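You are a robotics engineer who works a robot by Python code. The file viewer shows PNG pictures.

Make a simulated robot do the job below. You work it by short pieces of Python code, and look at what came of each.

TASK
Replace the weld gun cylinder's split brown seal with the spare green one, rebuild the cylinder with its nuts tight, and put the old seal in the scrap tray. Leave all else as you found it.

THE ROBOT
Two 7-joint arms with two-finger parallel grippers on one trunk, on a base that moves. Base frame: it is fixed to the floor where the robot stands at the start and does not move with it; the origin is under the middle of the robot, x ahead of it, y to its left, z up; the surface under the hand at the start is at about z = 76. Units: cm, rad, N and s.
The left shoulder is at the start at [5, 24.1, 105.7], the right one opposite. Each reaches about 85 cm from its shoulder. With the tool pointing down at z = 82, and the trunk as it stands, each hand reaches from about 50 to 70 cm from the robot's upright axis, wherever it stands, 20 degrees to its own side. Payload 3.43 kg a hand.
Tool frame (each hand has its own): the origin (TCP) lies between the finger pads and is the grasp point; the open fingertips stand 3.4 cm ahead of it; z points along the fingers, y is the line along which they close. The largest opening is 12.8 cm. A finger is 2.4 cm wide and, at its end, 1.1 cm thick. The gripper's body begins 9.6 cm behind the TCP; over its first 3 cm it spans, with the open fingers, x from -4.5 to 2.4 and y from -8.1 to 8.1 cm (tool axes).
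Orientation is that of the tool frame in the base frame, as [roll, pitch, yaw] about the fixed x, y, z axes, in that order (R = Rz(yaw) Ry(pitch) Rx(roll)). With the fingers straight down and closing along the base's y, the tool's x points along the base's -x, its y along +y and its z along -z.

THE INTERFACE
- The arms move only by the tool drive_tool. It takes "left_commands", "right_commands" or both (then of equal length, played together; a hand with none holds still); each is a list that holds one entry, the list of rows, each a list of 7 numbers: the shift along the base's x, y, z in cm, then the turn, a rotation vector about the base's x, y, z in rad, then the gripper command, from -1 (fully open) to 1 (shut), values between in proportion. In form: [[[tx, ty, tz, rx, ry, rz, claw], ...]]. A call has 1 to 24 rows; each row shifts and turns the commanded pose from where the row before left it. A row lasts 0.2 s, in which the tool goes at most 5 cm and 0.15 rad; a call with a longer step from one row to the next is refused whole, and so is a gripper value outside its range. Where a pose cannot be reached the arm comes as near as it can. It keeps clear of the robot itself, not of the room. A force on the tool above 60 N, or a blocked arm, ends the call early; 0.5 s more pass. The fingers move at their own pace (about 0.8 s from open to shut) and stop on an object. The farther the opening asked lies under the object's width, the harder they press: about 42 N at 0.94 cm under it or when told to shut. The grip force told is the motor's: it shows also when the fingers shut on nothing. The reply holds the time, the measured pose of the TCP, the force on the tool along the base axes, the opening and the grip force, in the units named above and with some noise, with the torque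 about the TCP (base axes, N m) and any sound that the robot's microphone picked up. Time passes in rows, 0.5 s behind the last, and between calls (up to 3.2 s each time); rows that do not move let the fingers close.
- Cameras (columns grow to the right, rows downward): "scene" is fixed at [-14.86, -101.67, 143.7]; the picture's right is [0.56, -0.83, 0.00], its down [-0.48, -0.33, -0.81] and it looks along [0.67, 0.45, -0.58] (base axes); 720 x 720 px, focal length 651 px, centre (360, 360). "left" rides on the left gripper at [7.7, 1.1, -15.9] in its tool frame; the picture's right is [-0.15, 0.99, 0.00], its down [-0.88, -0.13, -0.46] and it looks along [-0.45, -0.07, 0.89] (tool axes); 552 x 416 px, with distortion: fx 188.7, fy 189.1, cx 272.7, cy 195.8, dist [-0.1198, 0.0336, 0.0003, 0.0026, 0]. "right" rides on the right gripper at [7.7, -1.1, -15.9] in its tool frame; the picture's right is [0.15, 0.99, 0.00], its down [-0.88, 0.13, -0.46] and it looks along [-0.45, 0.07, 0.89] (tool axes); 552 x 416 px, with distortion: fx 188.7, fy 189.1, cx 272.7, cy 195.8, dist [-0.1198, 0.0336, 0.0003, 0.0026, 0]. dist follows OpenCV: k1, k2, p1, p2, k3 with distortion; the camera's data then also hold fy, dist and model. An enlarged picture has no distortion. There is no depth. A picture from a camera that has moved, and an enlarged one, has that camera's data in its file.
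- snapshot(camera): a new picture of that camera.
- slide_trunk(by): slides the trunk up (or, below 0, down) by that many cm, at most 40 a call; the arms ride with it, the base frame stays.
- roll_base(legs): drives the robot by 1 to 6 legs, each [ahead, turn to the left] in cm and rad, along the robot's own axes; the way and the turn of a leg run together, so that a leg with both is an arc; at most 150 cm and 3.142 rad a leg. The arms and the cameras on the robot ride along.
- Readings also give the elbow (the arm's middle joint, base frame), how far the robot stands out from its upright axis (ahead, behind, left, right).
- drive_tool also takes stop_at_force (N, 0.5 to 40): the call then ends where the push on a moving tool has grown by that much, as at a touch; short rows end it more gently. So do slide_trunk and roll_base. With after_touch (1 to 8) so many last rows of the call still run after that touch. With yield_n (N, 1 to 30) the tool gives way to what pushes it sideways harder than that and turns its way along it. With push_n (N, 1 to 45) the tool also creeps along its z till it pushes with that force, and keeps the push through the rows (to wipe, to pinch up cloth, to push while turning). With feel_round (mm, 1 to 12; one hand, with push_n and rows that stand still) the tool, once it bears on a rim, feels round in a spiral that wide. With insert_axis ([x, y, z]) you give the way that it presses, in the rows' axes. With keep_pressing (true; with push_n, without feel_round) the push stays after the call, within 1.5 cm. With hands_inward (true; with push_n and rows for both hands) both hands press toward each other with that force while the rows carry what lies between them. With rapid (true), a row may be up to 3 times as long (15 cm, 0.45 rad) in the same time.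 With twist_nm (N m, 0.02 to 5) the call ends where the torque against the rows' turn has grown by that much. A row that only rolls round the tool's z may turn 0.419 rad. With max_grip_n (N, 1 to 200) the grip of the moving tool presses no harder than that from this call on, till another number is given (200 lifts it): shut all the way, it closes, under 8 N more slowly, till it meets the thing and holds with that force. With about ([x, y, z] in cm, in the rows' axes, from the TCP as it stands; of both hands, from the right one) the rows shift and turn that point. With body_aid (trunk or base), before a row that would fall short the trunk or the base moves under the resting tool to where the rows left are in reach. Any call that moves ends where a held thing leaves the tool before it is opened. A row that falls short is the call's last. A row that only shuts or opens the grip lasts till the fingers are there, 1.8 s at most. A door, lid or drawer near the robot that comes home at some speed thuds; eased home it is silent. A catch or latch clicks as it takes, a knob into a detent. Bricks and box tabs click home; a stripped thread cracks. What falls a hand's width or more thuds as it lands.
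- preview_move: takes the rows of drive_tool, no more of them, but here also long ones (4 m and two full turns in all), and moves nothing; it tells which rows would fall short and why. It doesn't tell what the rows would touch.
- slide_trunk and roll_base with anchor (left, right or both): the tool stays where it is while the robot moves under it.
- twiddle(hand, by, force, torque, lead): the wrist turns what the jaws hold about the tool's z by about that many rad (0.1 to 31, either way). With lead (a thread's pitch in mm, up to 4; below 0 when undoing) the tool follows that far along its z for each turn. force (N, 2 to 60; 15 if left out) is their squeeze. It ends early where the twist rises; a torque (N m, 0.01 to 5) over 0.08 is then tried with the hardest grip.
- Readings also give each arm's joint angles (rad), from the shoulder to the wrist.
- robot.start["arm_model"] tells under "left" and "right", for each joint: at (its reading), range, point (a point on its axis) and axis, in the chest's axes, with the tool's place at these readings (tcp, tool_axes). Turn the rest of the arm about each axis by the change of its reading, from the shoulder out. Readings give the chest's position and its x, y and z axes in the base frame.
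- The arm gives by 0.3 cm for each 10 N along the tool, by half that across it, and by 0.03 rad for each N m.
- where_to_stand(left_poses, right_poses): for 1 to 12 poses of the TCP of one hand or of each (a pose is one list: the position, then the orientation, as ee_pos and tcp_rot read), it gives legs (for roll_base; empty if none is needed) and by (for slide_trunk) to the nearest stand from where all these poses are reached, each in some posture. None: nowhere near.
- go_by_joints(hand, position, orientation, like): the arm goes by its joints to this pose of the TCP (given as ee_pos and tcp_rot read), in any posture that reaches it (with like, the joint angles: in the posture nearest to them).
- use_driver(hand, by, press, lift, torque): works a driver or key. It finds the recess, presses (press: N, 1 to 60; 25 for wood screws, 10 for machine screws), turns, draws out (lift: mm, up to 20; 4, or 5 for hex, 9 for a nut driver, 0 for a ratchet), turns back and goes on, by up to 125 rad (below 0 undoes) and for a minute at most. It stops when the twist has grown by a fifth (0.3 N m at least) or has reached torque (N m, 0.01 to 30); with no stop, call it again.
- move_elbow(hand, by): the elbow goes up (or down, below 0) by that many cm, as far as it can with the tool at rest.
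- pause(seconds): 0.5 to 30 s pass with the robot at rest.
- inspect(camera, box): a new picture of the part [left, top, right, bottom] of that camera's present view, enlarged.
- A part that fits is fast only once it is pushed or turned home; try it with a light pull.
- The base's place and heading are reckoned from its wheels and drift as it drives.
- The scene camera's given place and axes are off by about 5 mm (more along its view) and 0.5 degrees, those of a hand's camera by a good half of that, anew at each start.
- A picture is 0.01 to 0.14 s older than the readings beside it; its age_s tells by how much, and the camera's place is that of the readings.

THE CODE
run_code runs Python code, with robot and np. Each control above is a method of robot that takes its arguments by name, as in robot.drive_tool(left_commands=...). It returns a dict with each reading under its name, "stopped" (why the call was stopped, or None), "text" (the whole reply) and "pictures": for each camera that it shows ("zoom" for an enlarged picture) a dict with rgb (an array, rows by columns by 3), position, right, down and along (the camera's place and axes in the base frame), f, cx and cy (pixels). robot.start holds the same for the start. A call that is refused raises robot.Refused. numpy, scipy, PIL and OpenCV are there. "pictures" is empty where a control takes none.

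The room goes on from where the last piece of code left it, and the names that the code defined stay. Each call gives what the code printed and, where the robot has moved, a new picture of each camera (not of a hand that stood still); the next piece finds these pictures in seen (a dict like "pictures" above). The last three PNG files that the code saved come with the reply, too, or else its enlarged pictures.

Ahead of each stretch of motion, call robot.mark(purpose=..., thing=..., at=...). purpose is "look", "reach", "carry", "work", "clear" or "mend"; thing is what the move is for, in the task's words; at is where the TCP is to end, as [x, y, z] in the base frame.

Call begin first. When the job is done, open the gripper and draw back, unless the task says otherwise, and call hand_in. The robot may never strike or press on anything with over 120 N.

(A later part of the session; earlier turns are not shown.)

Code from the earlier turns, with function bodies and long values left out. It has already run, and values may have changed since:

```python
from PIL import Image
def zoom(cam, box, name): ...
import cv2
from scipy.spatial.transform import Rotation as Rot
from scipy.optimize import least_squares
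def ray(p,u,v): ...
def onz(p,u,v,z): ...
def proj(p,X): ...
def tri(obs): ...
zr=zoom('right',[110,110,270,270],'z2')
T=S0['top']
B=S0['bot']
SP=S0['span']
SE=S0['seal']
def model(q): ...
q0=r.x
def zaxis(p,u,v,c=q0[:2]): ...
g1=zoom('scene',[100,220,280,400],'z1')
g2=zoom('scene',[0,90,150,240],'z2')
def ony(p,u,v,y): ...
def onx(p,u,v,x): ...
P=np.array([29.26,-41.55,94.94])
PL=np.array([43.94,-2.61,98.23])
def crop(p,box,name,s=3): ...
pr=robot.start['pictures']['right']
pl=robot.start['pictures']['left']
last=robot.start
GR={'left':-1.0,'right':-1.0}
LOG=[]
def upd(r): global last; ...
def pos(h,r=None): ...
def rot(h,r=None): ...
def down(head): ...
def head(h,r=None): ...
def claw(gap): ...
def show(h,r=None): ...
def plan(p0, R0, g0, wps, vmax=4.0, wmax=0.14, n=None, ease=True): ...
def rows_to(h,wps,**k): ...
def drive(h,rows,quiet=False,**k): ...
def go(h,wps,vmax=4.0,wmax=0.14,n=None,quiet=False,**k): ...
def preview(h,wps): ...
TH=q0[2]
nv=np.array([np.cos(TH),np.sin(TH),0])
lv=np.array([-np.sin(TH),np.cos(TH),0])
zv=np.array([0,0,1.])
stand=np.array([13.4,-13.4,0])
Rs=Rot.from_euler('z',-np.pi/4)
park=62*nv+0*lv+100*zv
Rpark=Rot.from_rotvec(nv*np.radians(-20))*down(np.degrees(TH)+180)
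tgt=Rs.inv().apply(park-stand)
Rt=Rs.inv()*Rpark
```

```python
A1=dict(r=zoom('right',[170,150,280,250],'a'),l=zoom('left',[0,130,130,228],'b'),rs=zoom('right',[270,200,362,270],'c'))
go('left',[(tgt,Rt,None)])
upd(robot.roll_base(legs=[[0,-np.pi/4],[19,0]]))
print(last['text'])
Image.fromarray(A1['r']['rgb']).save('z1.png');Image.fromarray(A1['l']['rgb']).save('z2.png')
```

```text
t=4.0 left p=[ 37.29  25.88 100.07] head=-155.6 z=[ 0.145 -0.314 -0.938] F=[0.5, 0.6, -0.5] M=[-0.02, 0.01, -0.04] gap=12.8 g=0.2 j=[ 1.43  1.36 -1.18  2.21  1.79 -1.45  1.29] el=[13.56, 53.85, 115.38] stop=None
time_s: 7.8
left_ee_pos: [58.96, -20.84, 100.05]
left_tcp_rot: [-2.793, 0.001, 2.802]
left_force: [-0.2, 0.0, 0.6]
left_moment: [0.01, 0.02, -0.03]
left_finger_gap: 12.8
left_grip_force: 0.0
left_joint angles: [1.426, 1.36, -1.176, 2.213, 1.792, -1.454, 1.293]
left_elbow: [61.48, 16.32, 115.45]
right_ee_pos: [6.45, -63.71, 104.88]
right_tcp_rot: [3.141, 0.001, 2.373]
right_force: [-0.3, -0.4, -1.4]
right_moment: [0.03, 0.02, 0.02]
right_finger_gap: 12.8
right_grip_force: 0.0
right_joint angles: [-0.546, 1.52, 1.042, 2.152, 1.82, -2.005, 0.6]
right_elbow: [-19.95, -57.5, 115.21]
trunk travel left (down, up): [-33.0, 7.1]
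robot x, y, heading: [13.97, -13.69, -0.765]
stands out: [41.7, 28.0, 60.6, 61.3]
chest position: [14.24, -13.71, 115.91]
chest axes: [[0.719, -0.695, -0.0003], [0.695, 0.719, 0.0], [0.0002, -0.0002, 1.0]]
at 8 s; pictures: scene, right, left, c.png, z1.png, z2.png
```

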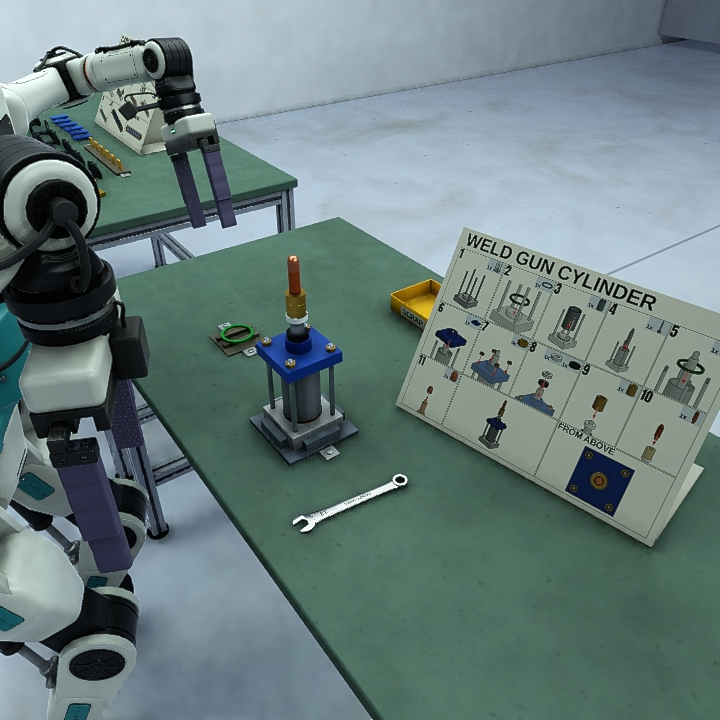

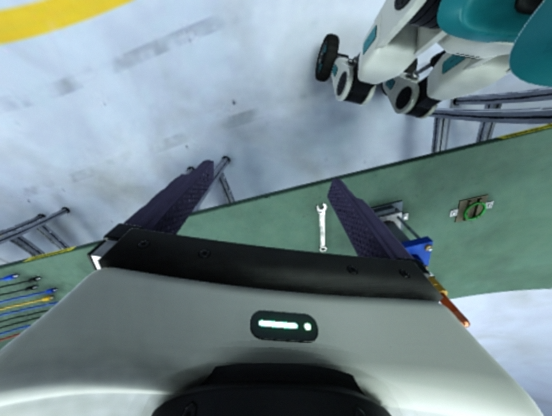

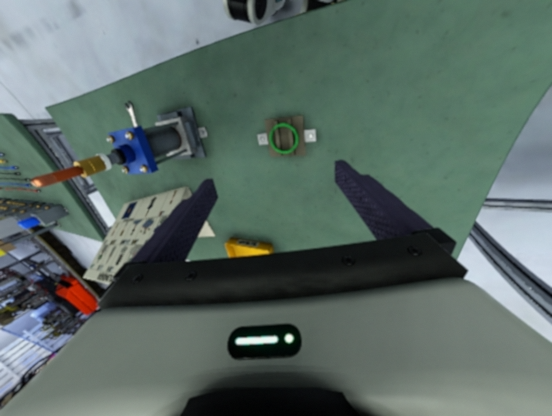

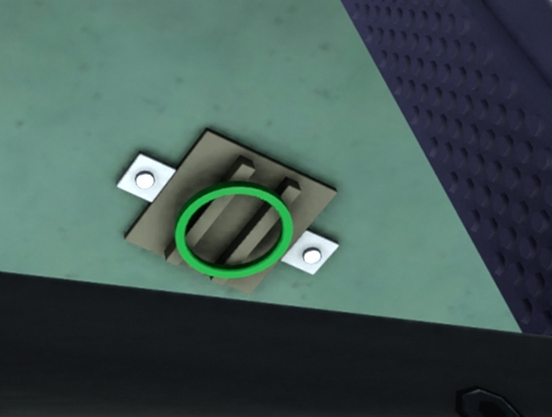

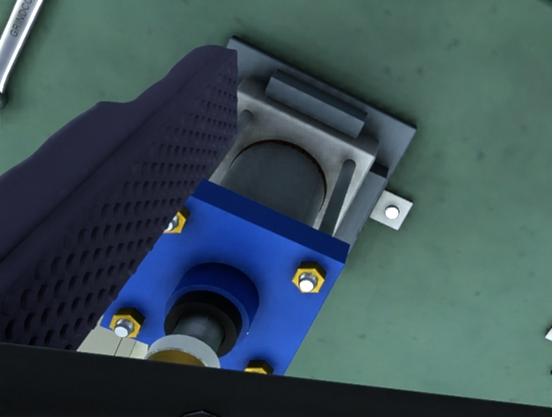

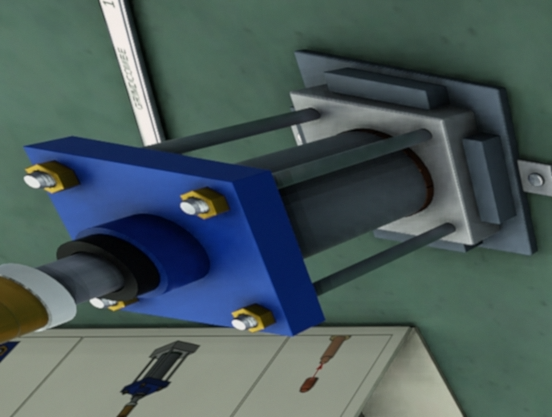

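```python
B1=dict(l=zoom('left',[100,100,215,187],'z1'),r=zoom('right',[285,190,377,260],'z2'),sr=zoom('scene',[0,290,300,590],'z3'))
B1['pose']={h:(pos(h),rot(h)) for h in('left','right')}
```

```text
at 8 s; pictures: z1.png, z2.png, z3.png
```

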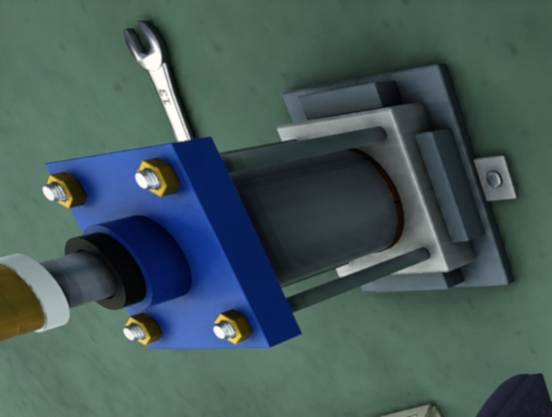

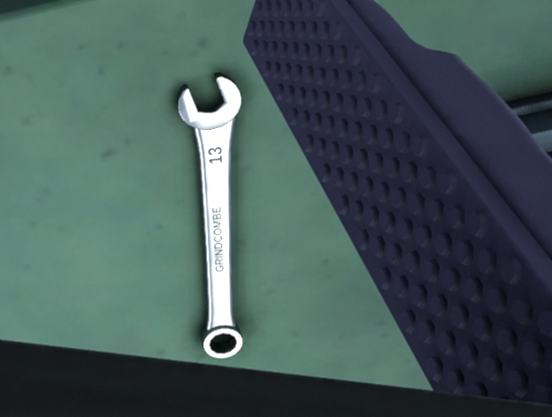

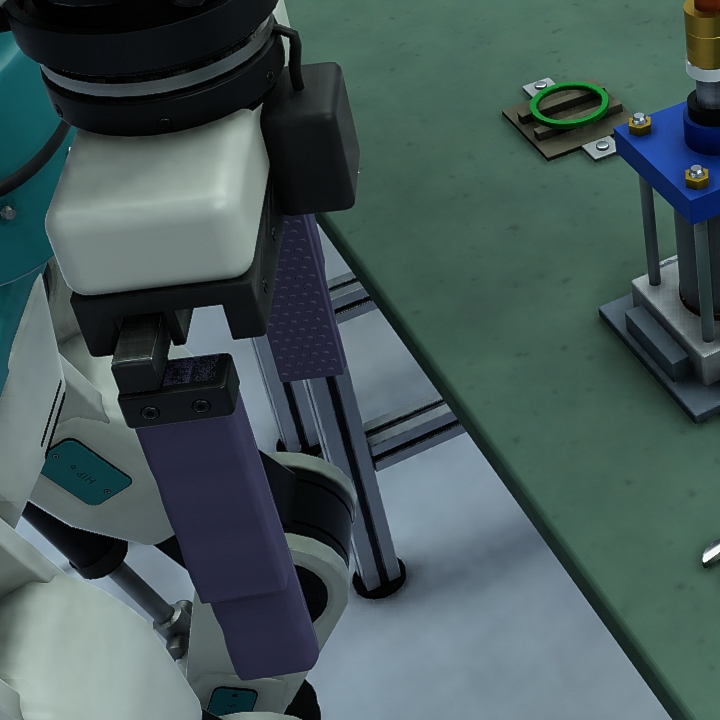

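```python
B1['sl']=zoom('scene',[110,90,260,240],'z1')
B1['l2']=zoom('left',[25,130,145,220],'z2')
B1['ls']=zoom('left',[240,100,332,170],'z3')
```

```text
at 8 s; pictures: z1.png, z2.png, z3.png
```

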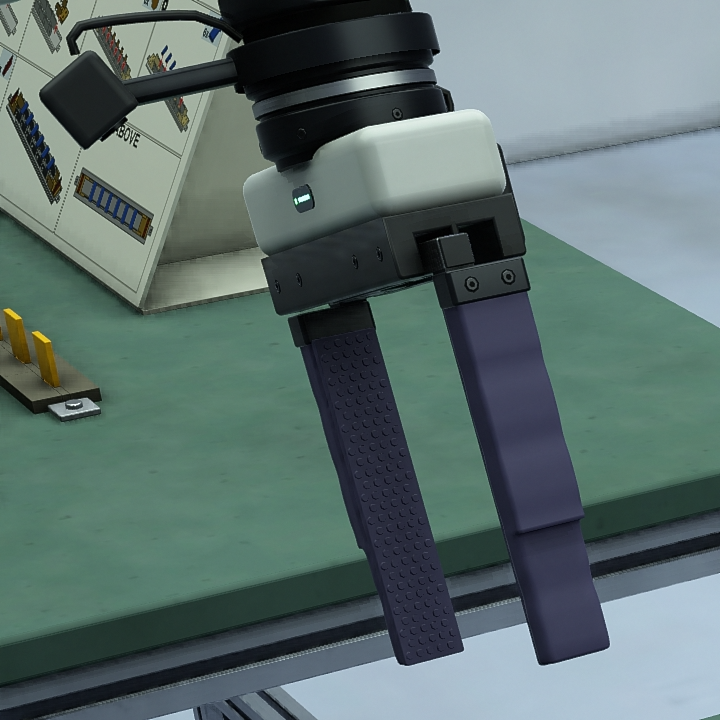

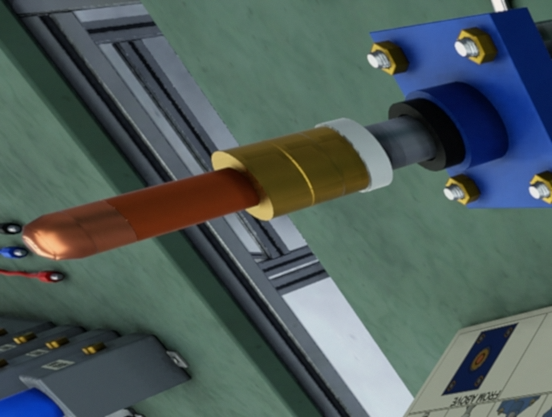

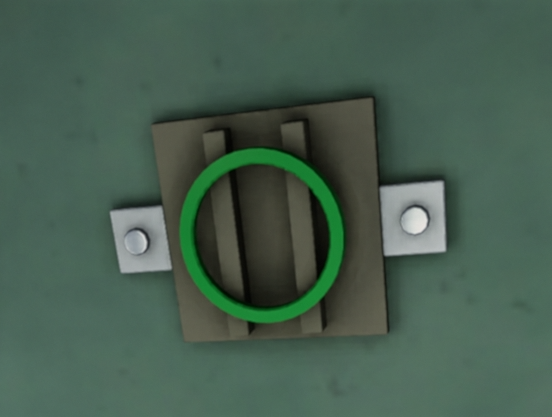

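```python
FT={}
FT['r1']=zoom('right',[160,140,252,210],'a');FT['r2']=zoom('right',[290,155,382,225],'b')
FT['l1']=zoom('left',[165,155,257,225],'a');FT['l2']=zoom('left',[295,140,387,210],'b')
def totool(h,X,r=None): return rot(h,r).inv().apply(np.array(X)-pos(h,r))
def toworld(h,X,r=None): return rot(h,r).apply(np.array(X,float))+pos(h,r)
ims=[]
for k,p in FT.items():
    h='right' if k[0]=='r' else 'left'; im=p['rgb'].copy()
    for X in [(1.2,6.4,3.4),(-1.2,6.4,3.4),(1.2,-6.4,3.4),(-1.2,-6.4,3.4)]:
        u=proj(p,toworld(h,X))[0]
        if 0<u[0]<552 and 0<u[1]<416: cv2.circle(im,(int(u[0]),int(u[1])),2,(255,0,0),-1);print(k,X,u)
    ims.append(im[:416,:552])
Image.fromarray(np.vstack([np.hstack(ims[:2]),np.hstack(ims[2:])])).save('z1.png')
for h,p in (('right',B1['sr']),('left',B1['sl'])):
    for X in [(1.2,6.4,3.4),(-1.2,6.4,3.4),(1.2,-7.5,3.4),(-1.2,-7.5,3.4),(2.4,-6.5,-9.6),(-2.4,-6.5,-9.6),(-4.5,-2,-11.6),(-4.5,-2,-9.6)]: print(h,X,proj(p,toworld(h,X)))
```

```text
r1 (1.2, -6.4, 3.4) [349.118 129.21 ]
r1 (-1.2, -6.4, 3.4) [347.745 246.393]
r2 (1.2, 6.4, 3.4) [249.061 132.568]
r2 (-1.2, 6.4, 3.4) [214.115 243.079]
l1 (1.2, -6.4, 3.4) [308.686 131.988]
l1 (-1.2, -6.4, 3.4) [342.96  242.017]
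l2 (1.2, 6.4, 3.4) [214.17  124.437]
l2 (-1.2, 6.4, 3.4) [214.725 243.953]
right (1.2, 6.4, 3.4) [[299.679 372.56 ]]
right (-1.2, 6.4, 3.4) [[362.978 363.762]]
right (1.2, -7.5, 3.4) [[265.563 665.67 ]]
right (-1.2, -7.5, 3.4) [[342.961 652.607]]
right (2.4, -6.5, -9.6) [[117.538 349.084]]
right (-2.4, -6.5, -9.6) [[298.394 324.844]]
right (-4.5, -2, -11.6) [[369.182 166.391]]
right (-4.5, -2, -9.6) [[381.357 219.419]]
left (1.2, 6.4, 3.4) [[412.111 651.04 ]]
left (-1.2, 6.4, 3.4) [[470.502 635.287]]
left (1.2, -7.5, 3.4) [[557.117 649.617]]
left (-1.2, -7.5, 3.4) [[620.08  632.224]]
left (2.4, -6.5, -9.6) [[404.151 265.63 ]]
left (-2.4, -6.5, -9.6) [[536.917 238.404]]
left (-4.5, -2, -11.6) [[525.714 182.077]]
left (-4.5, -2, -9.6) [[541.44  241.509]]
at 8 s; pictures: a.png, b.png, z1.png
```

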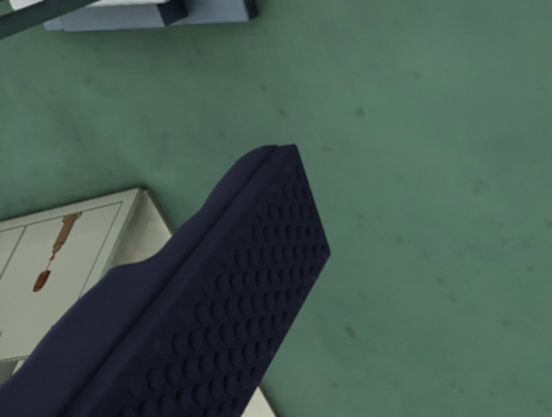

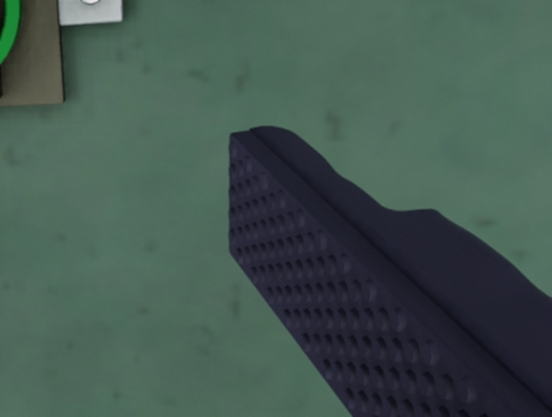

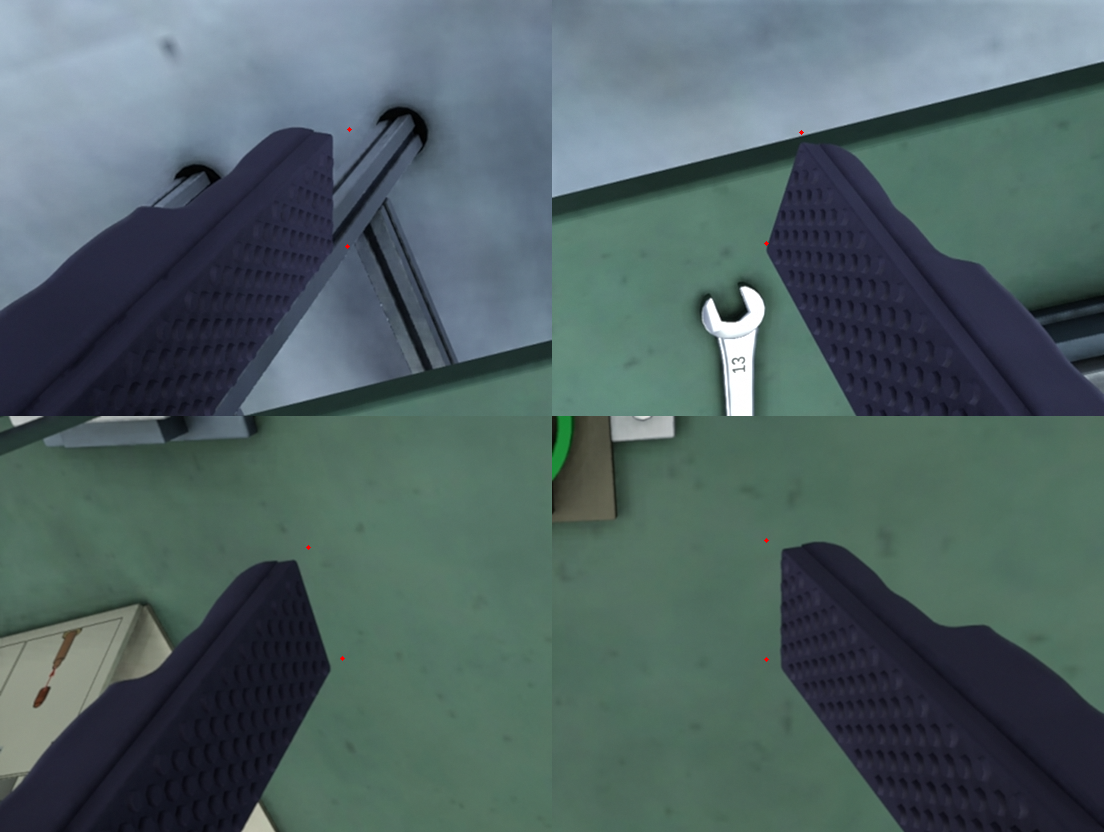

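```python
def corr(p,c,drift=None):
    q=dict(p);M=np.c_[p['right'],p['down'],p['along']];U,_,Vt=np.linalg.svd(M);M=U@Vt
    o=np.array(p['position'],float)+M@c[:3];M=M@Rot.from_rotvec(c[3:6]).as_matrix()
    if drift is not None:
        Rd=Rot.from_euler('z',drift[2]).as_matrix();o=Rd@o+[drift[0],drift[1],0];M=Rd@M
    q.update(position=o,right=M[:,0],down=M[:,1],along=M[:,2]);return q
PAR=dict(cx=(43.3,5),cy=(-52,5),yaw=(-.356,.2),zt=(76,1),zb=(79.3,2),zc=(91.1,2),hc=(4.45,1),tc=(1.8,1),hs=(3.3,1),zs=(92.2,2),hp=(6.1,1),tp=(.6,.2),fg=(6.4,.1),fw=(1.15,.1),fz=(3.4,.1))
VEC=dict(scene=(np.zeros(6),np.array([1.5,1.5,1.5,.02,.02,.02])),left=(np.zeros(6),np.array([.25,.25,.35,.006,.006,.006])),right=(np.zeros(6),np.array([.25,.25,.35,.006,.006,.006])),drift=(np.zeros(3),np.array([1.5,1.5,.03])))
OBS=[]  # cam, epoch, picture, function(params)->X, uv, sigma
def cyl(P,a,b,z): 
    c,s=np.cos(P['yaw']),np.sin(P['yaw']);return np.array([P['cx']+c*a-s*b,P['cy']+s*a+c*b,z])
stud=lambda a,b:(lambda P:cyl(P,a*P['hs'],b*P['hs'],P['zs']))
studb=lambda a,b:(lambda P:cyl(P,a*P['hs'],b*P['hs'],P['zb']))
capt=lambda a,b:(lambda P:cyl(P,a*P['hc'],b*P['hc'],P['zc']))
capb=lambda a,b:(lambda P:cyl(P,a*P['hc'],b*P['hc'],P['zc']-P['tc']))
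plat=lambda a,b:(lambda P:cyl(P,a*P['hp'],b*P['hp'],P['zt']+P['tp']))
plab=lambda a,b:(lambda P:cyl(P,a*P['hp'],b*P['hp'],P['zt']))
def free(n,x0):
    VEC.setdefault(n,(np.array(x0,float),np.ones(3)*5));return lambda P:P[n]
def tip(pose,a,b): return lambda P:pose[0]+pose[1].apply([a*P['fw'],b*P['fg'],P['fz']])
def add(cam,ep,p,items,sg=1.5):
    for f,uv in items: OBS.append((cam,ep,p,f,np.array(uv,float),sg))
bolt=free('bolt',[46.2,-44.7,77]);b1=free('b1',[54.4,-31.5,76.6]);b2=free('b2',[57.5,-23,76.6]);ring=free('ring',[41.7,-70.4,76.8])
add('scene',1,T,[(capt(-1,1),(115,543)),(capt(-1,-1),(292,712)),(capt(1,-1),(595,590)),(capb(1,-1),(595,647)),(stud(-1,1),(174,517)),(stud(-1,-1),(305,638)),(stud(1,-1),(529,549)),(stud(1,1),(394,436))])
add('scene',1,B,[(plat(-1,1),(55,393)),(plat(-1,-1),(288,655)),(plat(1,-1),(684,463)),(plab(-1,1),(56,411)),(plab(-1,-1),(290,670)),(plab(1,-1),(684,483)),(capb(-1,-1),(278,194)),(capt(-1,-1),(274,135)),(studb(-1,1),(190,332)),(studb(-1,-1),(317,466)),(studb(1,-1),(533,369))],2)
add('scene',1,SE,[(b1,(440,434)),(b2,(253,253))],2);add('scene',1,SP,[(ring,(637,220))])
add('left',1,B1['l'],[(stud(-1,-1),(50,192)),(stud(-1,1),(144,179)),(stud(1,-1),(131,333)),(stud(1,1),(222,331)),(capt(-1,-1),(46,162)),(capt(-1,1),(173,143)),(capt(1,1),(270,348)),(capb(-1,1),(213,138)),(capb(1,1),(300,333)),(plat(-1,-1),(283,94)),(plat(-1,1),(439,64)),(plat(1,1),(508,284)),(bolt,(494,180))])
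add('left',1,B1['ls'],[(b1,(135,241)),(b2,(415,219))])
add('left',0,A1['l'],[(stud(-1,-1),(32,181)),(stud(-1,1),(188,207)),(stud(1,1),(240,323)),(capt(-1,-1),(23,146)),(capt(-1,1),(235,181)),(capt(1,1),(291,336)),(capb(-1,-1),(73,137)),(capb(-1,1),(276,170)),(capb(1,1),(325,320)),(plat(-1,-1),(296,52)),(plat(-1,1),(502,87)),(plat(1,1),(531,254)),(bolt,(536,180))])
add('right',0,A1['r'],[(stud(-1,1),(306,285)),(stud(1,-1),(121,330)),(capt(-1,-1),(193,195)),(capt(-1,1),(343,263)),(capb(-1,-1),(204,180)),(capb(-1,1),(349,245)),(plat(-1,-1),(231,38)),(plat(-1,1),(417,129)),(bolt,(392,212))])
add('right',0,A1['rs'],[(b1,(145,180)),(b2,(312,256))])
add('right',0,zr,[(ring,(133,209)),(bolt,(431,288)),(plat(-1,1),(448,232))])
add('right',1,B1['r'],[(ring,(223,343))])
pR,pL=B1['pose']['right'],B1['pose']['left']
add('right',1,FT['r1'],[(tip(pR,1,-1),(332,134)),(tip(pR,-1,-1),(333,246))]);add('right',1,FT['r2'],[(tip(pR,1,1),(249,143)),(tip(pR,-1,1),(214,250))])
add('left',1,FT['l1'],[(tip(pL,1,-1),(296,145)),(tip(pL,-1,-1),(330,252))]);add('left',1,FT['l2'],[(tip(pL,1,1),(231,134)),(tip(pL,-1,1),(229,250))])
add('scene',1,B1['sr'],[(tip(pR,1,1),(283,382)),(tip(pR,-1,1),(344,374))],2);add('scene',1,B1['sl'],[(tip(pL,1,1),(407,666)),(tip(pL,-1,1),(464,651))],2)
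def solve(verbose=True):
    global Q
    def un(x):
        P=dict(zip(PAR,x));i=len(PAR)
        for k,(v,s) in VEC.items(): P[k]=x[i:i+len(v)];i+=len(v)
        return P
    x0=np.r_[[v[0] for v in PAR.values()],np.concatenate([v[0] for v in VEC.values()])];s0=np.r_[[v[1] for v in PAR.values()],np.concatenate([v[1] for v in VEC.values()])]
    def res(x):
        P=un(x);cache={};out=[]
        for cam,ep,p,f,uv,sg in OBS:
            if id(p) not in cache: cache[id(p)]=corr(p,P[cam],P['drift'] if ep==0 else None)
            out.append((proj(cache[id(p)],f(P))[0]-uv)/sg)
        return np.r_[np.concatenate(out),(x-x0)/s0]
    r=least_squares(res,x0,loss='soft_l1',f_scale=2);Q=un(r.x);sd=un(np.sqrt(np.diag(np.linalg.inv(r.jac.T@r.jac))))
    if verbose:
        for k in Q: print(k,np.round(Q[k],4),np.round(sd[k],3))
        e=r.fun[:2*len(OBS)].reshape(-1,2);print('rms',e.std())
        for o,x in zip(OBS,e):
            if np.abs(x).max()>2.5: print('out',o[0],o[1],o[4],x)
solve()
def C(cam,p): return corr(p,Q[cam])
```

```text
cx 44.4582 0.046
cy -51.4816 0.06
yaw -0.3468 0.002
zt 75.9742 0.107
zb 79.3386 0.102
zc 91.0968 0.094
hc 4.4464 0.013
tc 1.7559 0.032
hs 3.3002 0.012
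zs 92.1436 0.094
hp 6.1443 0.019
tp 0.5909 0.057
fg 6.5482 0.039
fw 1.1537 0.012
fz 3.3671 0.093
scene [ 0.688 -0.271  0.762  0.005 -0.005 -0.006] [0.142 0.166 0.22  0.002 0.001 0.001]
left [-0.195 -0.266  0.373 -0.003  0.008 -0.   ] [0.039 0.059 0.138 0.002 0.002 0.001]
right [ 0.212 -0.135 -0.013 -0.002 -0.002 -0.005] [0.064 0.063 0.139 0.002 0.003 0.002]
drift [ 0.336 -0.219  0.004] [0.168 0.139 0.003]
bolt [ 46.978 -44.585  76.448] [0.074 0.097 0.143]
b1 [ 54.936 -31.068  76.615] [0.058 0.063 0.111]
b2 [ 58.467 -21.233  76.586] [0.059 0.067 0.122]
ring [ 42.498 -70.221  77.058] [0.106 0.102 0.152]
rms 2.7102484154582576
out right 0 [193. 195.] [-22.451  -8.502]
out right 0 [204. 180.] [-20.187  -9.861]
at 8 s; pictures: none, as the robot has not moved
```

```python
OBS[:]=[o for o in OBS if not(o[2] is A1['r'] and tuple(o[4]) in((193,195),(204,180)))]
solve(False);print({k:np.round(Q[k],3) for k in Q})
cS=C('scene',SP);cR=C('right',B1['r'])
for n,a,b in [('13',(216,402),(215,155)),('jawroot',(113,441),(210,113)),('G',(470,298),(219,268)),('E',(334,357),(217,210))]: print(n,tri([(cS,*a),(cR,*b)]))
for v in (150,180,250,300):
    row=B1['r']['rgb'][v,180:260].mean(1);i=np.where(row>170)[0]+180;print(v,i.min(),i.max(),onz(cR,(i.min()+i.max())/2,v,76.6))
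print(onz(cR,223,343,76.9),onz(cS,637,220,76.9))
def dirv(a): return np.array([np.cos(np.radians(a)),np.sin(np.radians(a)),0])
def yawv(a): return np.array([0,0,np.radians(a)])
NUT={'A':(-1,-1),'B':(-1,1),'C':(1,1),'D':(1,-1)}
def nutp(k): return cyl(Q,NUT[k][0]*Q['hs'],NUT[k][1]*Q['hs'],Q['zc'])
print({k:nutp(k) for k in NUT})
w=[([33.6,-66.3,85],yawv(199.5),None),([33.6,-66.3,79.5],None,None),([33.6,-66.3,97],None,None)]
h0=155.5
for k,a in (('A',140),('A',175),('B',110),('B',140),('C',60),('C',90),('D',0),('D',30)):
    w.append((nutp(k)+9.5*dirv(a)+[0,0,3.5],yawv(a-h0),None));h0=a
rows=rows_to('right',w,vmax=30,wmax=1.2,ease=False);print(len(rows))
rr=[];p=pos('right')
for P_,rv,_ in w:
    rv=np.zeros(3) if rv is None else rv;n=int(np.ceil(abs(rv[2])/1.5)) or 1
    rr+=[[*((np.array(P_)-p)/n),*(rv/n),-1]]*n;p=np.array(P_,float)
print(robot.preview_move(right_commands=[[list(map(float,x)) for x in rr]])['text'])
```

```text
{'cx': np.float64(44.424), 'cy': np.float64(-51.511), 'yaw': np.float64(-0.348), 'zt': np.float64(75.965), 'zb': np.float64(79.329), 'zc': np.float64(91.09), 'hc': np.float64(4.465), 'tc': np.float64(1.754), 'hs': np.float64(3.302), 'zs': np.float64(92.133), 'hp': np.float64(6.146), 'tp': np.float64(0.603), 'fg': np.float64(6.519), 'fw': np.float64(1.149), 'fz': np.float64(3.371), 'scene': array([ 0.674, -0.204,  0.707,  0.005, -0.004, -0.006]), 'left': array([-0.14 , -0.264,  0.455, -0.003,  0.006,  0.   ]), 'right': array([ 0.221, -0.134,  0.096, -0.002, -0.003, -0.006]), 'drift': array([ 0.426, -0.138,  0.003]), 'bolt': array([ 46.946, -44.56 ,  76.51 ]), 'b1': array([ 54.917, -31.096,  76.619]), 'b2': array([ 58.45 , -21.279,  76.597]), 'ring': array([ 42.524, -70.213,  76.951])}
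13 (array([ 31.892, -64.876,  76.662]), [np.float64(0.03956109562633116), np.float64(0.0395610956263195)])
jawroot (array([ 29.249, -63.868,  77.183]), [np.float64(0.005713023201211901), np.float64(0.005713023201222625)])
G (array([ 38.161, -68.044,  76.65 ]), [np.float64(0.018239810334225653), np.float64(0.018239810334218964)])
E (array([ 34.749, -66.364,  76.671]), [np.float64(0.0433820295153729), np.float64(0.0433820295153808)])
150 199 228 [ 31.589 -64.803  76.6  ]
180 202 228 [ 33.192 -65.588  76.6  ]
250 207 228 [ 37.102 -67.559  76.6  ]
300 209 229 [ 40.069 -69.071  76.6  ]
[ 42.546 -70.243  76.9  ] [ 42.576 -70.184  76.9  ]
{'A': array([ 40.195, -53.49 ,  91.09 ]), 'B': array([ 42.445, -47.281,  91.09 ]), 'C': array([ 48.654, -49.532,  91.09 ]), 'D': array([ 46.403, -55.741,  91.09 ])}
10
right hand would fall short: row 3, 4, 5, 8, 9, 10, 11, 12, 13, 14 (row 3: joint 1, 2 at its end (1 is at the shoulder); short by 0.5 cm and 0.035 rad; another posture of the arm reaches the last pose; with body_aid the robot looks for a place from which the rows are in reach)
at 8 s; pictures: scene
```

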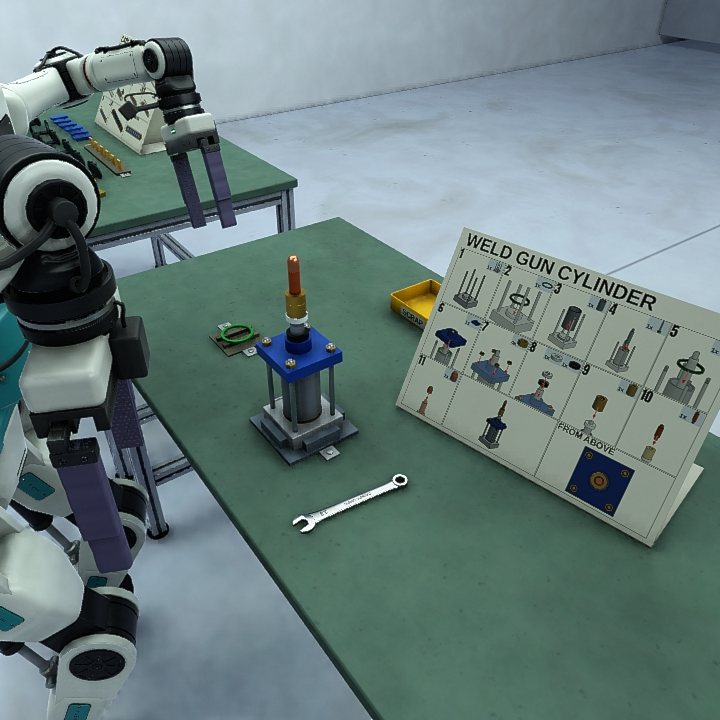

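```python
AM=robot.start['arm_model']
def fk(h,q,r=None,full=False):
    m=AM[h];r=r or last;R=np.eye(3);t=np.zeros(3);pts=[]
    for i in range(7):
        p=np.array(m['point'][i]);a=np.array(m['axis'][i]);a=a/np.linalg.norm(a);pts.append(R@p+t)
        Ri=Rot.from_rotvec(a*(q[i]-m['at'][i])).as_matrix();t=R@(p-Ri@p)+t;R=R@Ri
    Cc=np.array(r['chest axes']).T;c=np.array(r['chest position'])
    P=Cc@(R@m['tcp']+t)+c;Rt=Rot.from_matrix(Cc@R@np.array(m['tool_axes']).T)
    return (P,Rt,[Cc@x+c for x in pts]) if full else (P,Rt)
print(fk('right',last['right_joint angles'])[0],pos('right'),fk('right',last['right_joint angles'])[1].as_euler('xyz'))
def ik(h,P,R,q0,elz=None,w0=0.02):
    rg=np.array(AM[h]['range']);q0=np.clip(q0,rg[:,0]+1e-3,rg[:,1]-1e-3)
    def res(q):
        p,Rq,pts=fk(h,q,full=True)
        return np.r_[p-P,30*(Rq*R.inv()).as_rotvec(),w0*(q-q0),[] if elz is None else [0.3*(pts[3][2]-elz)]]
    r=least_squares(res,q0,bounds=(rg[:,0],rg[:,1]));return r.x,np.linalg.norm(r.fun[:6]),fk(h,r.x,full=True)[2][3]
def scan(h,P,R,zs,seeds=None):
    for z in zs:
        best=None
        for j7 in(-2.5,0,2.5):
            q,e,el=ik(h,np.array(P,float),R,np.array([.5,.8,.3,1.5,1.2 ,-1.2,j7]),z)
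            sc=e+abs(el[2]-z)*.1
            if best is None or sc<best[0]-1e-3: best=(sc,q,e,el)
        print('  ',z,best[1].round(2),round(best[2],2),best[3].round(1))
print('spanner');scan('right',[33.6,-66.3,79.4],down(-26.7),[90,95,100,105,110,115])
for k,a in (('A',150),('B',120),('C',70),('D',10)):
    print(k);scan('right',nutp(k)+9.5*dirv(a)+[0,0,3.5],down(a+180),[105,110,115,120])
```

```text
[  6.465 -63.974 104.985] [  6.45 -63.71 104.88] [-3.141  0.     2.372]
spanner
   90 [ 0.58 -0.24  0.27  1.51 -0.38 -2.01  2.56] 0.2 [ 18.9 -42.4  91.7]
   95 [ 0.68  0.45 -0.55  1.51  0.71 -1.89 -2.96] 0.0 [  6.2 -56.9  95. ]
   100 [ 0.87  0.63 -0.91  1.51  1.   -1.71 -2.8 ] 0.0 [  4.2 -61.  100. ]
   105 [ 1.09  0.72 -1.26  1.51  1.21 -1.53 -2.71] 0.0 [  3.7 -63.5 105. ]
   110 [ 1.33  0.74 -1.62  1.51  1.4  -1.35 -2.66] 0.0 [  4.4 -64.8 110. ]
   115 [ 1.57  0.7  -1.98  1.51  1.6  -1.16 -2.64] 0.0 [  6.1 -65.2 115. ]
A
   105 [ 1.15  0.57 -1.02  2.09  1.4  -2.01 -2.  ] 0.08 [  8.5 -62.9 105.7]
   110 [ 1.32  0.64 -1.21  2.09  1.49 -1.85 -1.98] 0.0 [  7.6 -64.3 110. ]
   115 [ 1.53  0.68 -1.44  2.09  1.59 -1.68 -1.97] 0.0 [  6.9 -65.  115. ]
   120 [ 1.74  0.68 -1.68  2.09  1.68 -1.5  -1.99] 0.0 [  6.6 -64.8 120. ]
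B
   105 [ 1.21  0.23 -1.14  1.98  1.35 -2.01 -1.24] 0.09 [ 18.2 -58.4 105.8]
   110 [ 1.36  0.28 -1.29  1.97  1.46 -1.85 -1.21] 0.0 [ 17.8 -60.  110. ]
   115 [ 1.53  0.31 -1.46  1.97  1.58 -1.68 -1.2 ] 0.0 [ 17.4 -61.  115. ]
   120 [ 1.71  0.32 -1.63  1.97  1.69 -1.5  -1.22] 0.0 [ 17.1 -60.8 120. ]
C
   105 [ 1.21 -0.14 -1.    1.29  1.01 -2.01 -0.8 ] 0.15 [ 26.  -50.4 106.3]
   110 [ 1.35 -0.07 -1.2   1.29  1.24 -1.87 -0.73] 0.0 [ 25.6 -52.7 110. ]
   115 [ 1.53 -0.02 -1.44  1.29  1.5  -1.68 -0.69] 0.0 [ 25.2 -54.1 115. ]
   120 [ 1.71 -0.02 -1.68  1.29  1.74 -1.5  -0.7 ] 0.0 [ 25.  -53.9 120. ]
D
   105 [ 1.18 -0.4  -0.16  0.8   0.   -2.01 -0.52] 0.3 [ 29.1 -44.6 107. ]
   110 [ 1.33 -0.17 -0.79  0.76  0.78 -1.89 -0.25] 0.0 [ 27.1 -50.5 110. ]
   115 [ 1.53 -0.06 -1.35  0.76  1.38 -1.69 -0.14] 0.0 [ 25.9 -53.2 115. ]
   120 [ 1.72 -0.06 -1.84  0.76  1.88 -1.49 -0.15] 0.0 [ 25.8 -52.9 120. ]
at 8 s; pictures: none, as the robot has not moved
```

```python
RING0=np.array([42.55,-70.22,76.9]);sd=np.array([40.069,-69.071,0])-[31.589,-64.803,0];sd=RING0*[1,1,0]-[31.65,-64.8,0];sd/=np.linalg.norm(sd)
hs_=np.degrees(np.arctan2(sd[1],sd[0]));Lg=9.5
gp=RING0-Lg*sd;gp[2]=85.5;print(hs_,gp)
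qg,e,el=ik('right',gp,down(hs_),np.array([1.3,.74,-1.5,1.6,1.4,-1.4,-2.66]),111);print(qg,e,el)
qa=np.array(last['right_joint angles'])
for s in np.linspace(0,1,11):
    p,R,pts=fk('right',qa+(qg-qa)*s,full=True);print(round(s,1),p.round(1),R.as_matrix()[:,2].round(2),'el',pts[3].round(0),'cam',(p+R.apply([9,-1,-17])).round(0))
```

```text
-26.43875649658344 [ 34.044 -65.99   85.5  ]
[ 1.356  0.759 -1.475  1.565  1.415 -1.518 -2.645] 2.6216997864117716e-06 [  4.052 -65.055 111.   ]
0.0 [  6.5 -64.  105. ] [-0. -0. -1.] el [-20. -58. 116.] cam [ -1. -58. 122.]
0.1 [  6.9 -65.1 102.4] [ 0.07  0.07 -1.  ] el [-20. -57. 113.] cam [ -2. -63. 119.]
0.2 [  8.3 -65.9  99.4] [ 0.13  0.14 -0.98] el [-20. -57. 110.] cam [ -3. -67. 115.]
0.3 [ 10.7 -66.2  96.4] [ 0.19  0.2  -0.96] el [-18. -58. 108.] cam [ -1. -71. 111.]
0.4 [ 14.  -66.   93.6] [ 0.22  0.26 -0.94] el [-16. -58. 106.] cam [  3. -74. 107.]
0.5 [ 17.9 -65.5  91.1] [ 0.23  0.3  -0.93] el [-13. -60. 104.] cam [  8. -77. 103.]
0.6 [ 22.1 -64.6  89.1] [ 0.22  0.31 -0.92] el [-10. -61. 104.] cam [ 16. -78. 101.]
0.7 [ 26.1 -63.8  87.5] [ 0.18  0.3  -0.94] el [ -6. -62. 104.] cam [ 24. -78. 101.]
0.8 [ 29.5 -63.4  86.3] [ 0.12  0.25 -0.96] el [ -3. -64. 105.] cam [ 31. -76. 101.]
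0.9 [ 32.2 -63.9  85.5] [ 0.06  0.15 -0.99] el [  1. -65. 108.] cam [ 38. -73. 102.]
1.0 [ 34.  -66.   85.5] [ 0. -0. -1.] el [  4. -65. 111.] cam [ 43. -69. 102.]
at 8 s; pictures: none, as the robot has not moved
```

```python
robot.mark(purpose='reach',thing='spanner',at=[34.04,-65.99,79.5])
upd(robot.go_by_joints(hand='right',position=list(map(float,gp)),orientation=list(map(float,down(hs_).as_euler('xyz'))),like=list(map(float,qg))));show('right')
def zat(cam,X,name,w=92,draw=None):
    p=robot.snapshot(camera=cam)['pictures'][cam];u=proj(C(cam,p),X)[0]
    H,W=p['rgb'].shape[:2]
    if cam=='scene': w=max(w,120);hh=w
    else: hh=w*H/W
    l=int(np.clip(u[0]-w/2,0,W-w));t=int(np.clip(u[1]-hh/2,0,H-hh))
    z=robot.inspect(camera=cam,box=[l,t,l+int(w),t+int(round(hh))])['pictures']['zoom']
    z['pose']={h:(pos(h),rot(h)) for h in('left','right')};z['cam']=cam
    if name: save(z,name,draw)
    return z
def save(z,name,draw=None,s=None):
    s=s or (1 if z['cam']=='scene' else 1.5)
    im=cv2.resize(z['rgb'],None,fx=s,fy=s,interpolation=cv2.INTER_CUBIC)
    if draw is not None:
        for u in proj(C(z['cam'],z),np.array(draw)): cv2.circle(im,(int(round((u[0]+.5)*s-.5)),int(round((u[1]+.5)*s-.5))),1,(255,0,0),-1)
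    Image.fromarray(im).save(name+'.png')
C1={}
C1['ring']=zat('right',RING0,None);C1['mid']=zat('right',RING0-9*sd,None,w=130)
save(C1['ring'],'z1',[RING0],1);save(C1['mid'],'z2',[RING0-t*sd-[0,0,.25] for t in range(3,15)],1)
```

```text
t=12.9 right p=[ 34.13 -65.9   85.42] head=-26.4 z=[ 0.     0.001 -1.   ] F=[0.1, -0.4, 0.3] M=[0.01, -0.02, 0.04] gap=12.8 g=0.1 j=[ 1.32  0.75 -1.42  1.56  1.39 -1.54 -2.66] el=[3.67, -65.04, 110.53] stop=None
at 13 s; pictures: scene, right, z1.png, z2.png
```

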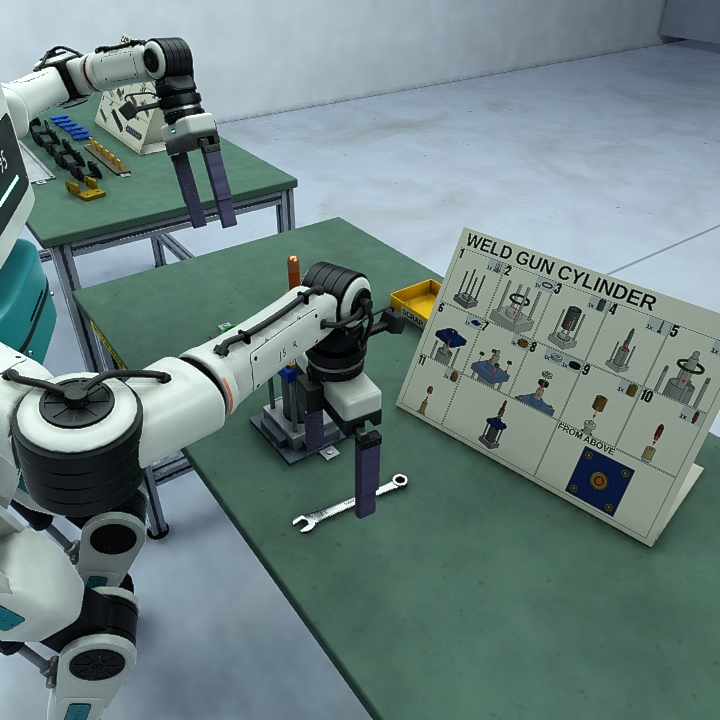

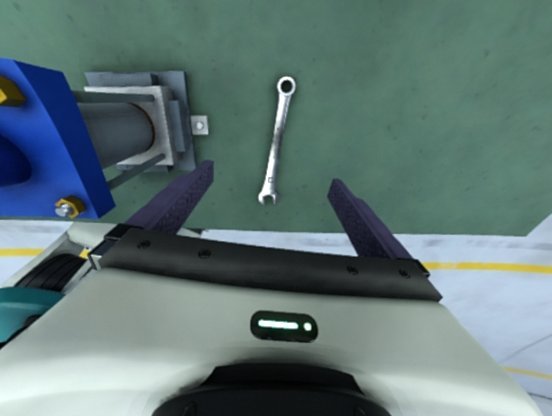

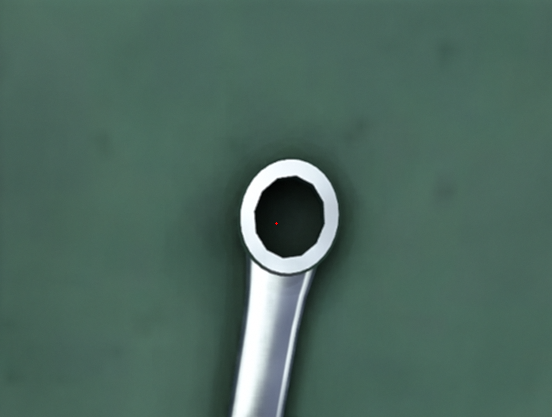

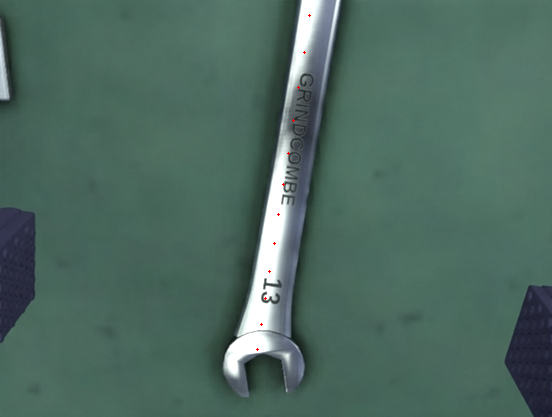

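```python
def zbox(cam,box,name=None,draw=None,s=None):
    z=robot.inspect(camera=cam,box=box)['pictures']['zoom'];z['pose']={h:(pos(h),rot(h)) for h in('left','right')};z['cam']=cam
    if name: save(z,name,draw,s)
    return z
C1['foot']=zbox('right',[70,65,220,178],'z1',s=1)
C1['nut']=zbox('right',[30,165,122,235],'z2',s=1)
C1['lspan']=zbox('left',[85,85,177,155],'z3',s=1)
```

```text
at 13 s; pictures: z1.png, z2.png, z3.png
```

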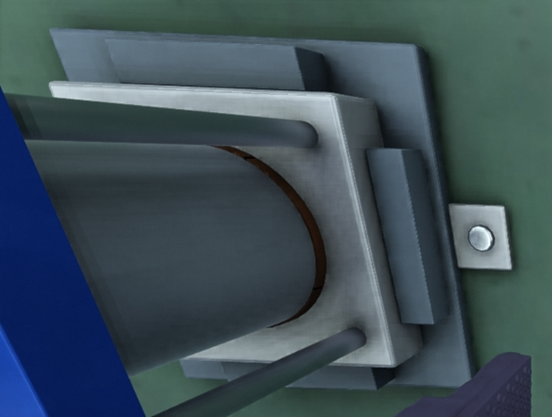

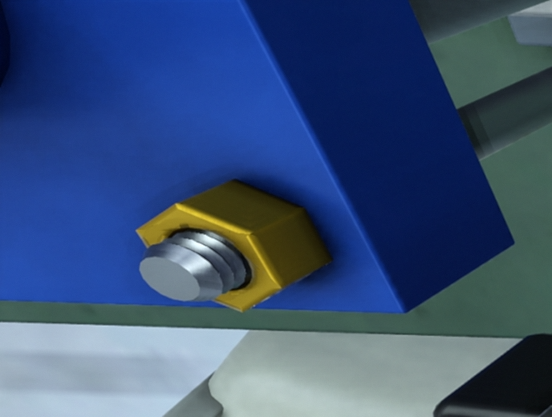

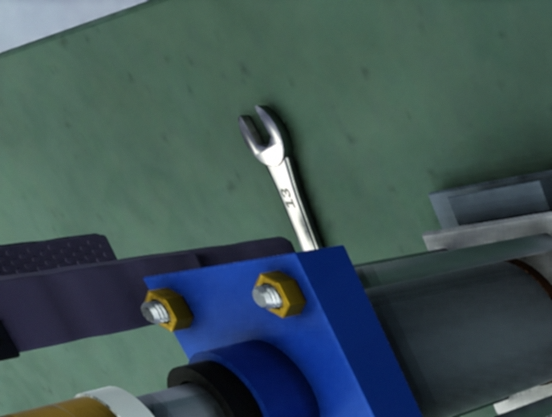

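```python
b3=free('b3',[41.8,-58.6,76.6])
add('right',1,C1['foot'],[(plat(1,1),(50,28)),(plat(1,-1),(418,44)),(b3,(481,237))],1.5)
add('scene',1,B,[(b3,(517,584))],2)
add('right',1,C1['nut'],[(stud(-1,-1),(169,278)),(capt(-1,-1),(406,313)),(capb(-1,-1),(514,242))],2.5)
add('right',1,C1['ring'],[(ring,(289.5,216))],1.5)
solve()
cR=C('right',C1['mid'])
print(onz(C('right',C1['ring']),289.5,216,Q['ring'][2]),[onz(cR,*uv,76.65) for uv in[(319,10),(300,140),(272,290)]])
# barrel and stud widths from the scene picture
cB=C('scene',B)
def side(p,u,v,c):
    o,d=ray(p,u,v);dd=d[:2]/np.linalg.norm(d[:2]);t=((c[:2]-o[:2])@d[:2])/(d[:2]@d[:2]);return round(float(dd[0]*(c[1]-o[1])-dd[1]*(c[0]-o[0])),3),round(float(o[2]+t*d[2]),2)
g=B['rgb'].astype(float)
c0=cyl(Q,0,0,0)
for v in(200,240,280):
    row=g[v-4:v+5].mean(0);d=np.abs(np.diff(row,axis=0)).sum(1)
    e=[lo+np.argmax(d[lo:hi])+.5 for lo,hi in((228,255),(455,475),(505,522),(535,552),(152,178),(182,202))]
    print(v,e,[side(cB,u,v,c)[0] for u,c in zip(e,[c0,c0,nutp('D'),nutp('D'),nutp('B'),nutp('B')])])
```

```text
cx 44.3992 0.026
cy -51.7395 0.031
yaw -0.3463 0.002
zt 75.7902 0.108
zb 79.1715 0.106
zc 91.01 0.102
hc 4.4983 0.011
tc 1.7668 0.028
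hs 3.3175 0.011
zs 92.0654 0.102
hp 6.1959 0.015
tp 0.6431 0.056
fg 6.5488 0.023
fw 1.1557 0.012
fz 3.5142 0.099
scene [ 0.992 -0.299  0.135  0.003 -0.005 -0.007] [0.111 0.162 0.149 0.001 0.001 0.001]
left [-0.135 -0.335  0.468 -0.004  0.005 -0.002] [0.036 0.062 0.122 0.002 0.001 0.001]
right [ 0.281 -0.273  0.132 -0.005 -0.006 -0.005] [0.048 0.055 0.107 0.002 0.002 0.001]
drift [ 0.071 -0.42   0.008] [0.127 0.121 0.003]
bolt [ 46.916 -44.736  76.401] [0.066 0.086 0.147]
b1 [ 54.905 -31.217  76.421] [0.054 0.058 0.111]
b2 [ 58.435 -21.347  76.383] [0.057 0.063 0.117]
ring [ 42.597 -70.517  76.748] [0.036 0.034 0.128]
b3 [ 41.879 -58.743  76.365] [0.058 0.071 0.153]
rms 0.7324380143722725
[ 42.598 -70.52   76.748] [array([ 39.939, -69.176,  76.65 ]), array([ 36.577, -67.562,  76.65 ]), array([ 32.058, -65.166,  76.65 ])]
200 [np.float64(236.5), np.float64(463.5), np.float64(512.5), np.float64(542.5), np.float64(161.5), np.float64(191.5)] [-2.953, 2.891, -0.416, 0.353, -0.429, 0.346]
240 [np.float64(240.5), np.float64(464.5), np.float64(514.5), np.float64(543.5), np.float64(165.5), np.float64(195.5)] [-2.939, 2.873, -0.398, 0.351, -0.43, 0.35]
280 [np.float64(243.5), np.float64(466.5), np.float64(515.5), np.float64(544.5), np.float64(169.5), np.float64(199.5)] [-2.951, 2.881, -0.405, 0.35, -0.431, 0.355]
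at 13 s; pictures: none, as the robot has not moved
```

```python
RING0=Q['ring'].copy();sd=np.r_[RING0[:2]-[32.058,-65.166],0];sd/=np.linalg.norm(sd);hs_=np.degrees(np.arctan2(sd[1],sd[0]))
gp=RING0-Lg*sd;print(gp,hs_)
go('right',[([gp[0],gp[1],80.3],down(hs_),claw(3.4))],n=5)
p=pos('right')
drive('right',[[(gp[0]-p[0]),(gp[1]-p[1]),(79.3-p[2])/2,0,0,0,claw(3.4)],[0,0,(79.3-p[2])/2,0,0,0,claw(3.4)]],stop_at_force=3)
print(last['text'])
z=zat('right',gp+[0,0,-.2],'z1',w=130)
```

```text
[ 34.126 -66.216  76.748] -26.917495767092046
t=14.2 right p=[ 34.19 -66.37  80.19] head=-26.8 z=[-0.003  0.003 -1.   ] F=[-0.5, 0.4, 0.3] M=[0.01, -0.01, 0.0] gap=3.41 g=0.1 j=[ 1.23  0.73 -1.45  1.49  1.33 -1.45 -2.68] el=[4.28, -64.37, 108.16] stop=None
t=15.0 right p=[ 33.83 -66.26  79.49] head=-26.8 z=[-0.002  0.001 -1.   ] F=[1.4, 0.1, -0.8] M=[-0.01, -0.01, 0.03] gap=3.41 g=0.0 j=[ 1.22  0.72 -1.45  1.48  1.32 -1.44 -2.68] el=[4.63, -64.16, 107.64] stop=None
time_s: 15.0
left_ee_pos: [59.0, -20.86, 100.05]
left_tcp_rot: [-2.793, 0.003, 2.802]
left_force: [0.5, 0.7, -0.5]
left_moment: [0.02, -0.01, -0.01]
left_finger_gap: 12.8
left_grip_force: 0.0
left_joint angles: [1.424, 1.36, -1.178, 2.213, 1.791, -1.452, 1.293]
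left_elbow: [61.46, 15.95, 115.61]
right_ee_pos: [33.83, -66.26, 79.49]
right_tcp_rot: [3.142, 0.002, -0.467]
right_force: [1.4, 0.1, -0.8]
right_moment: [-0.01, -0.01, 0.03]
right_finger_gap: 3.41
right_grip_force: 0.0
right_joint angles: [1.218, 0.724, -1.454, 1.484, 1.321, -1.435, -2.681]
right_elbow: [4.63, -64.16, 107.64]
right joints allow a turn about the tool's z of: [6.109, -0.349]
trunk travel left (down, up): [-33.0, 7.1]
robot x, y, heading: [14.01, -13.73, -0.765]
stands out: [60.3, 28.0, 60.6, 49.7]
chest position: [14.23, -13.62, 115.99]
chest axes: [[0.719, -0.695, 0.0], [0.695, 0.719, 0.0], [0.0, 0.0, 1.0]]
at 15 s; pictures: scene, right, z1.png
```

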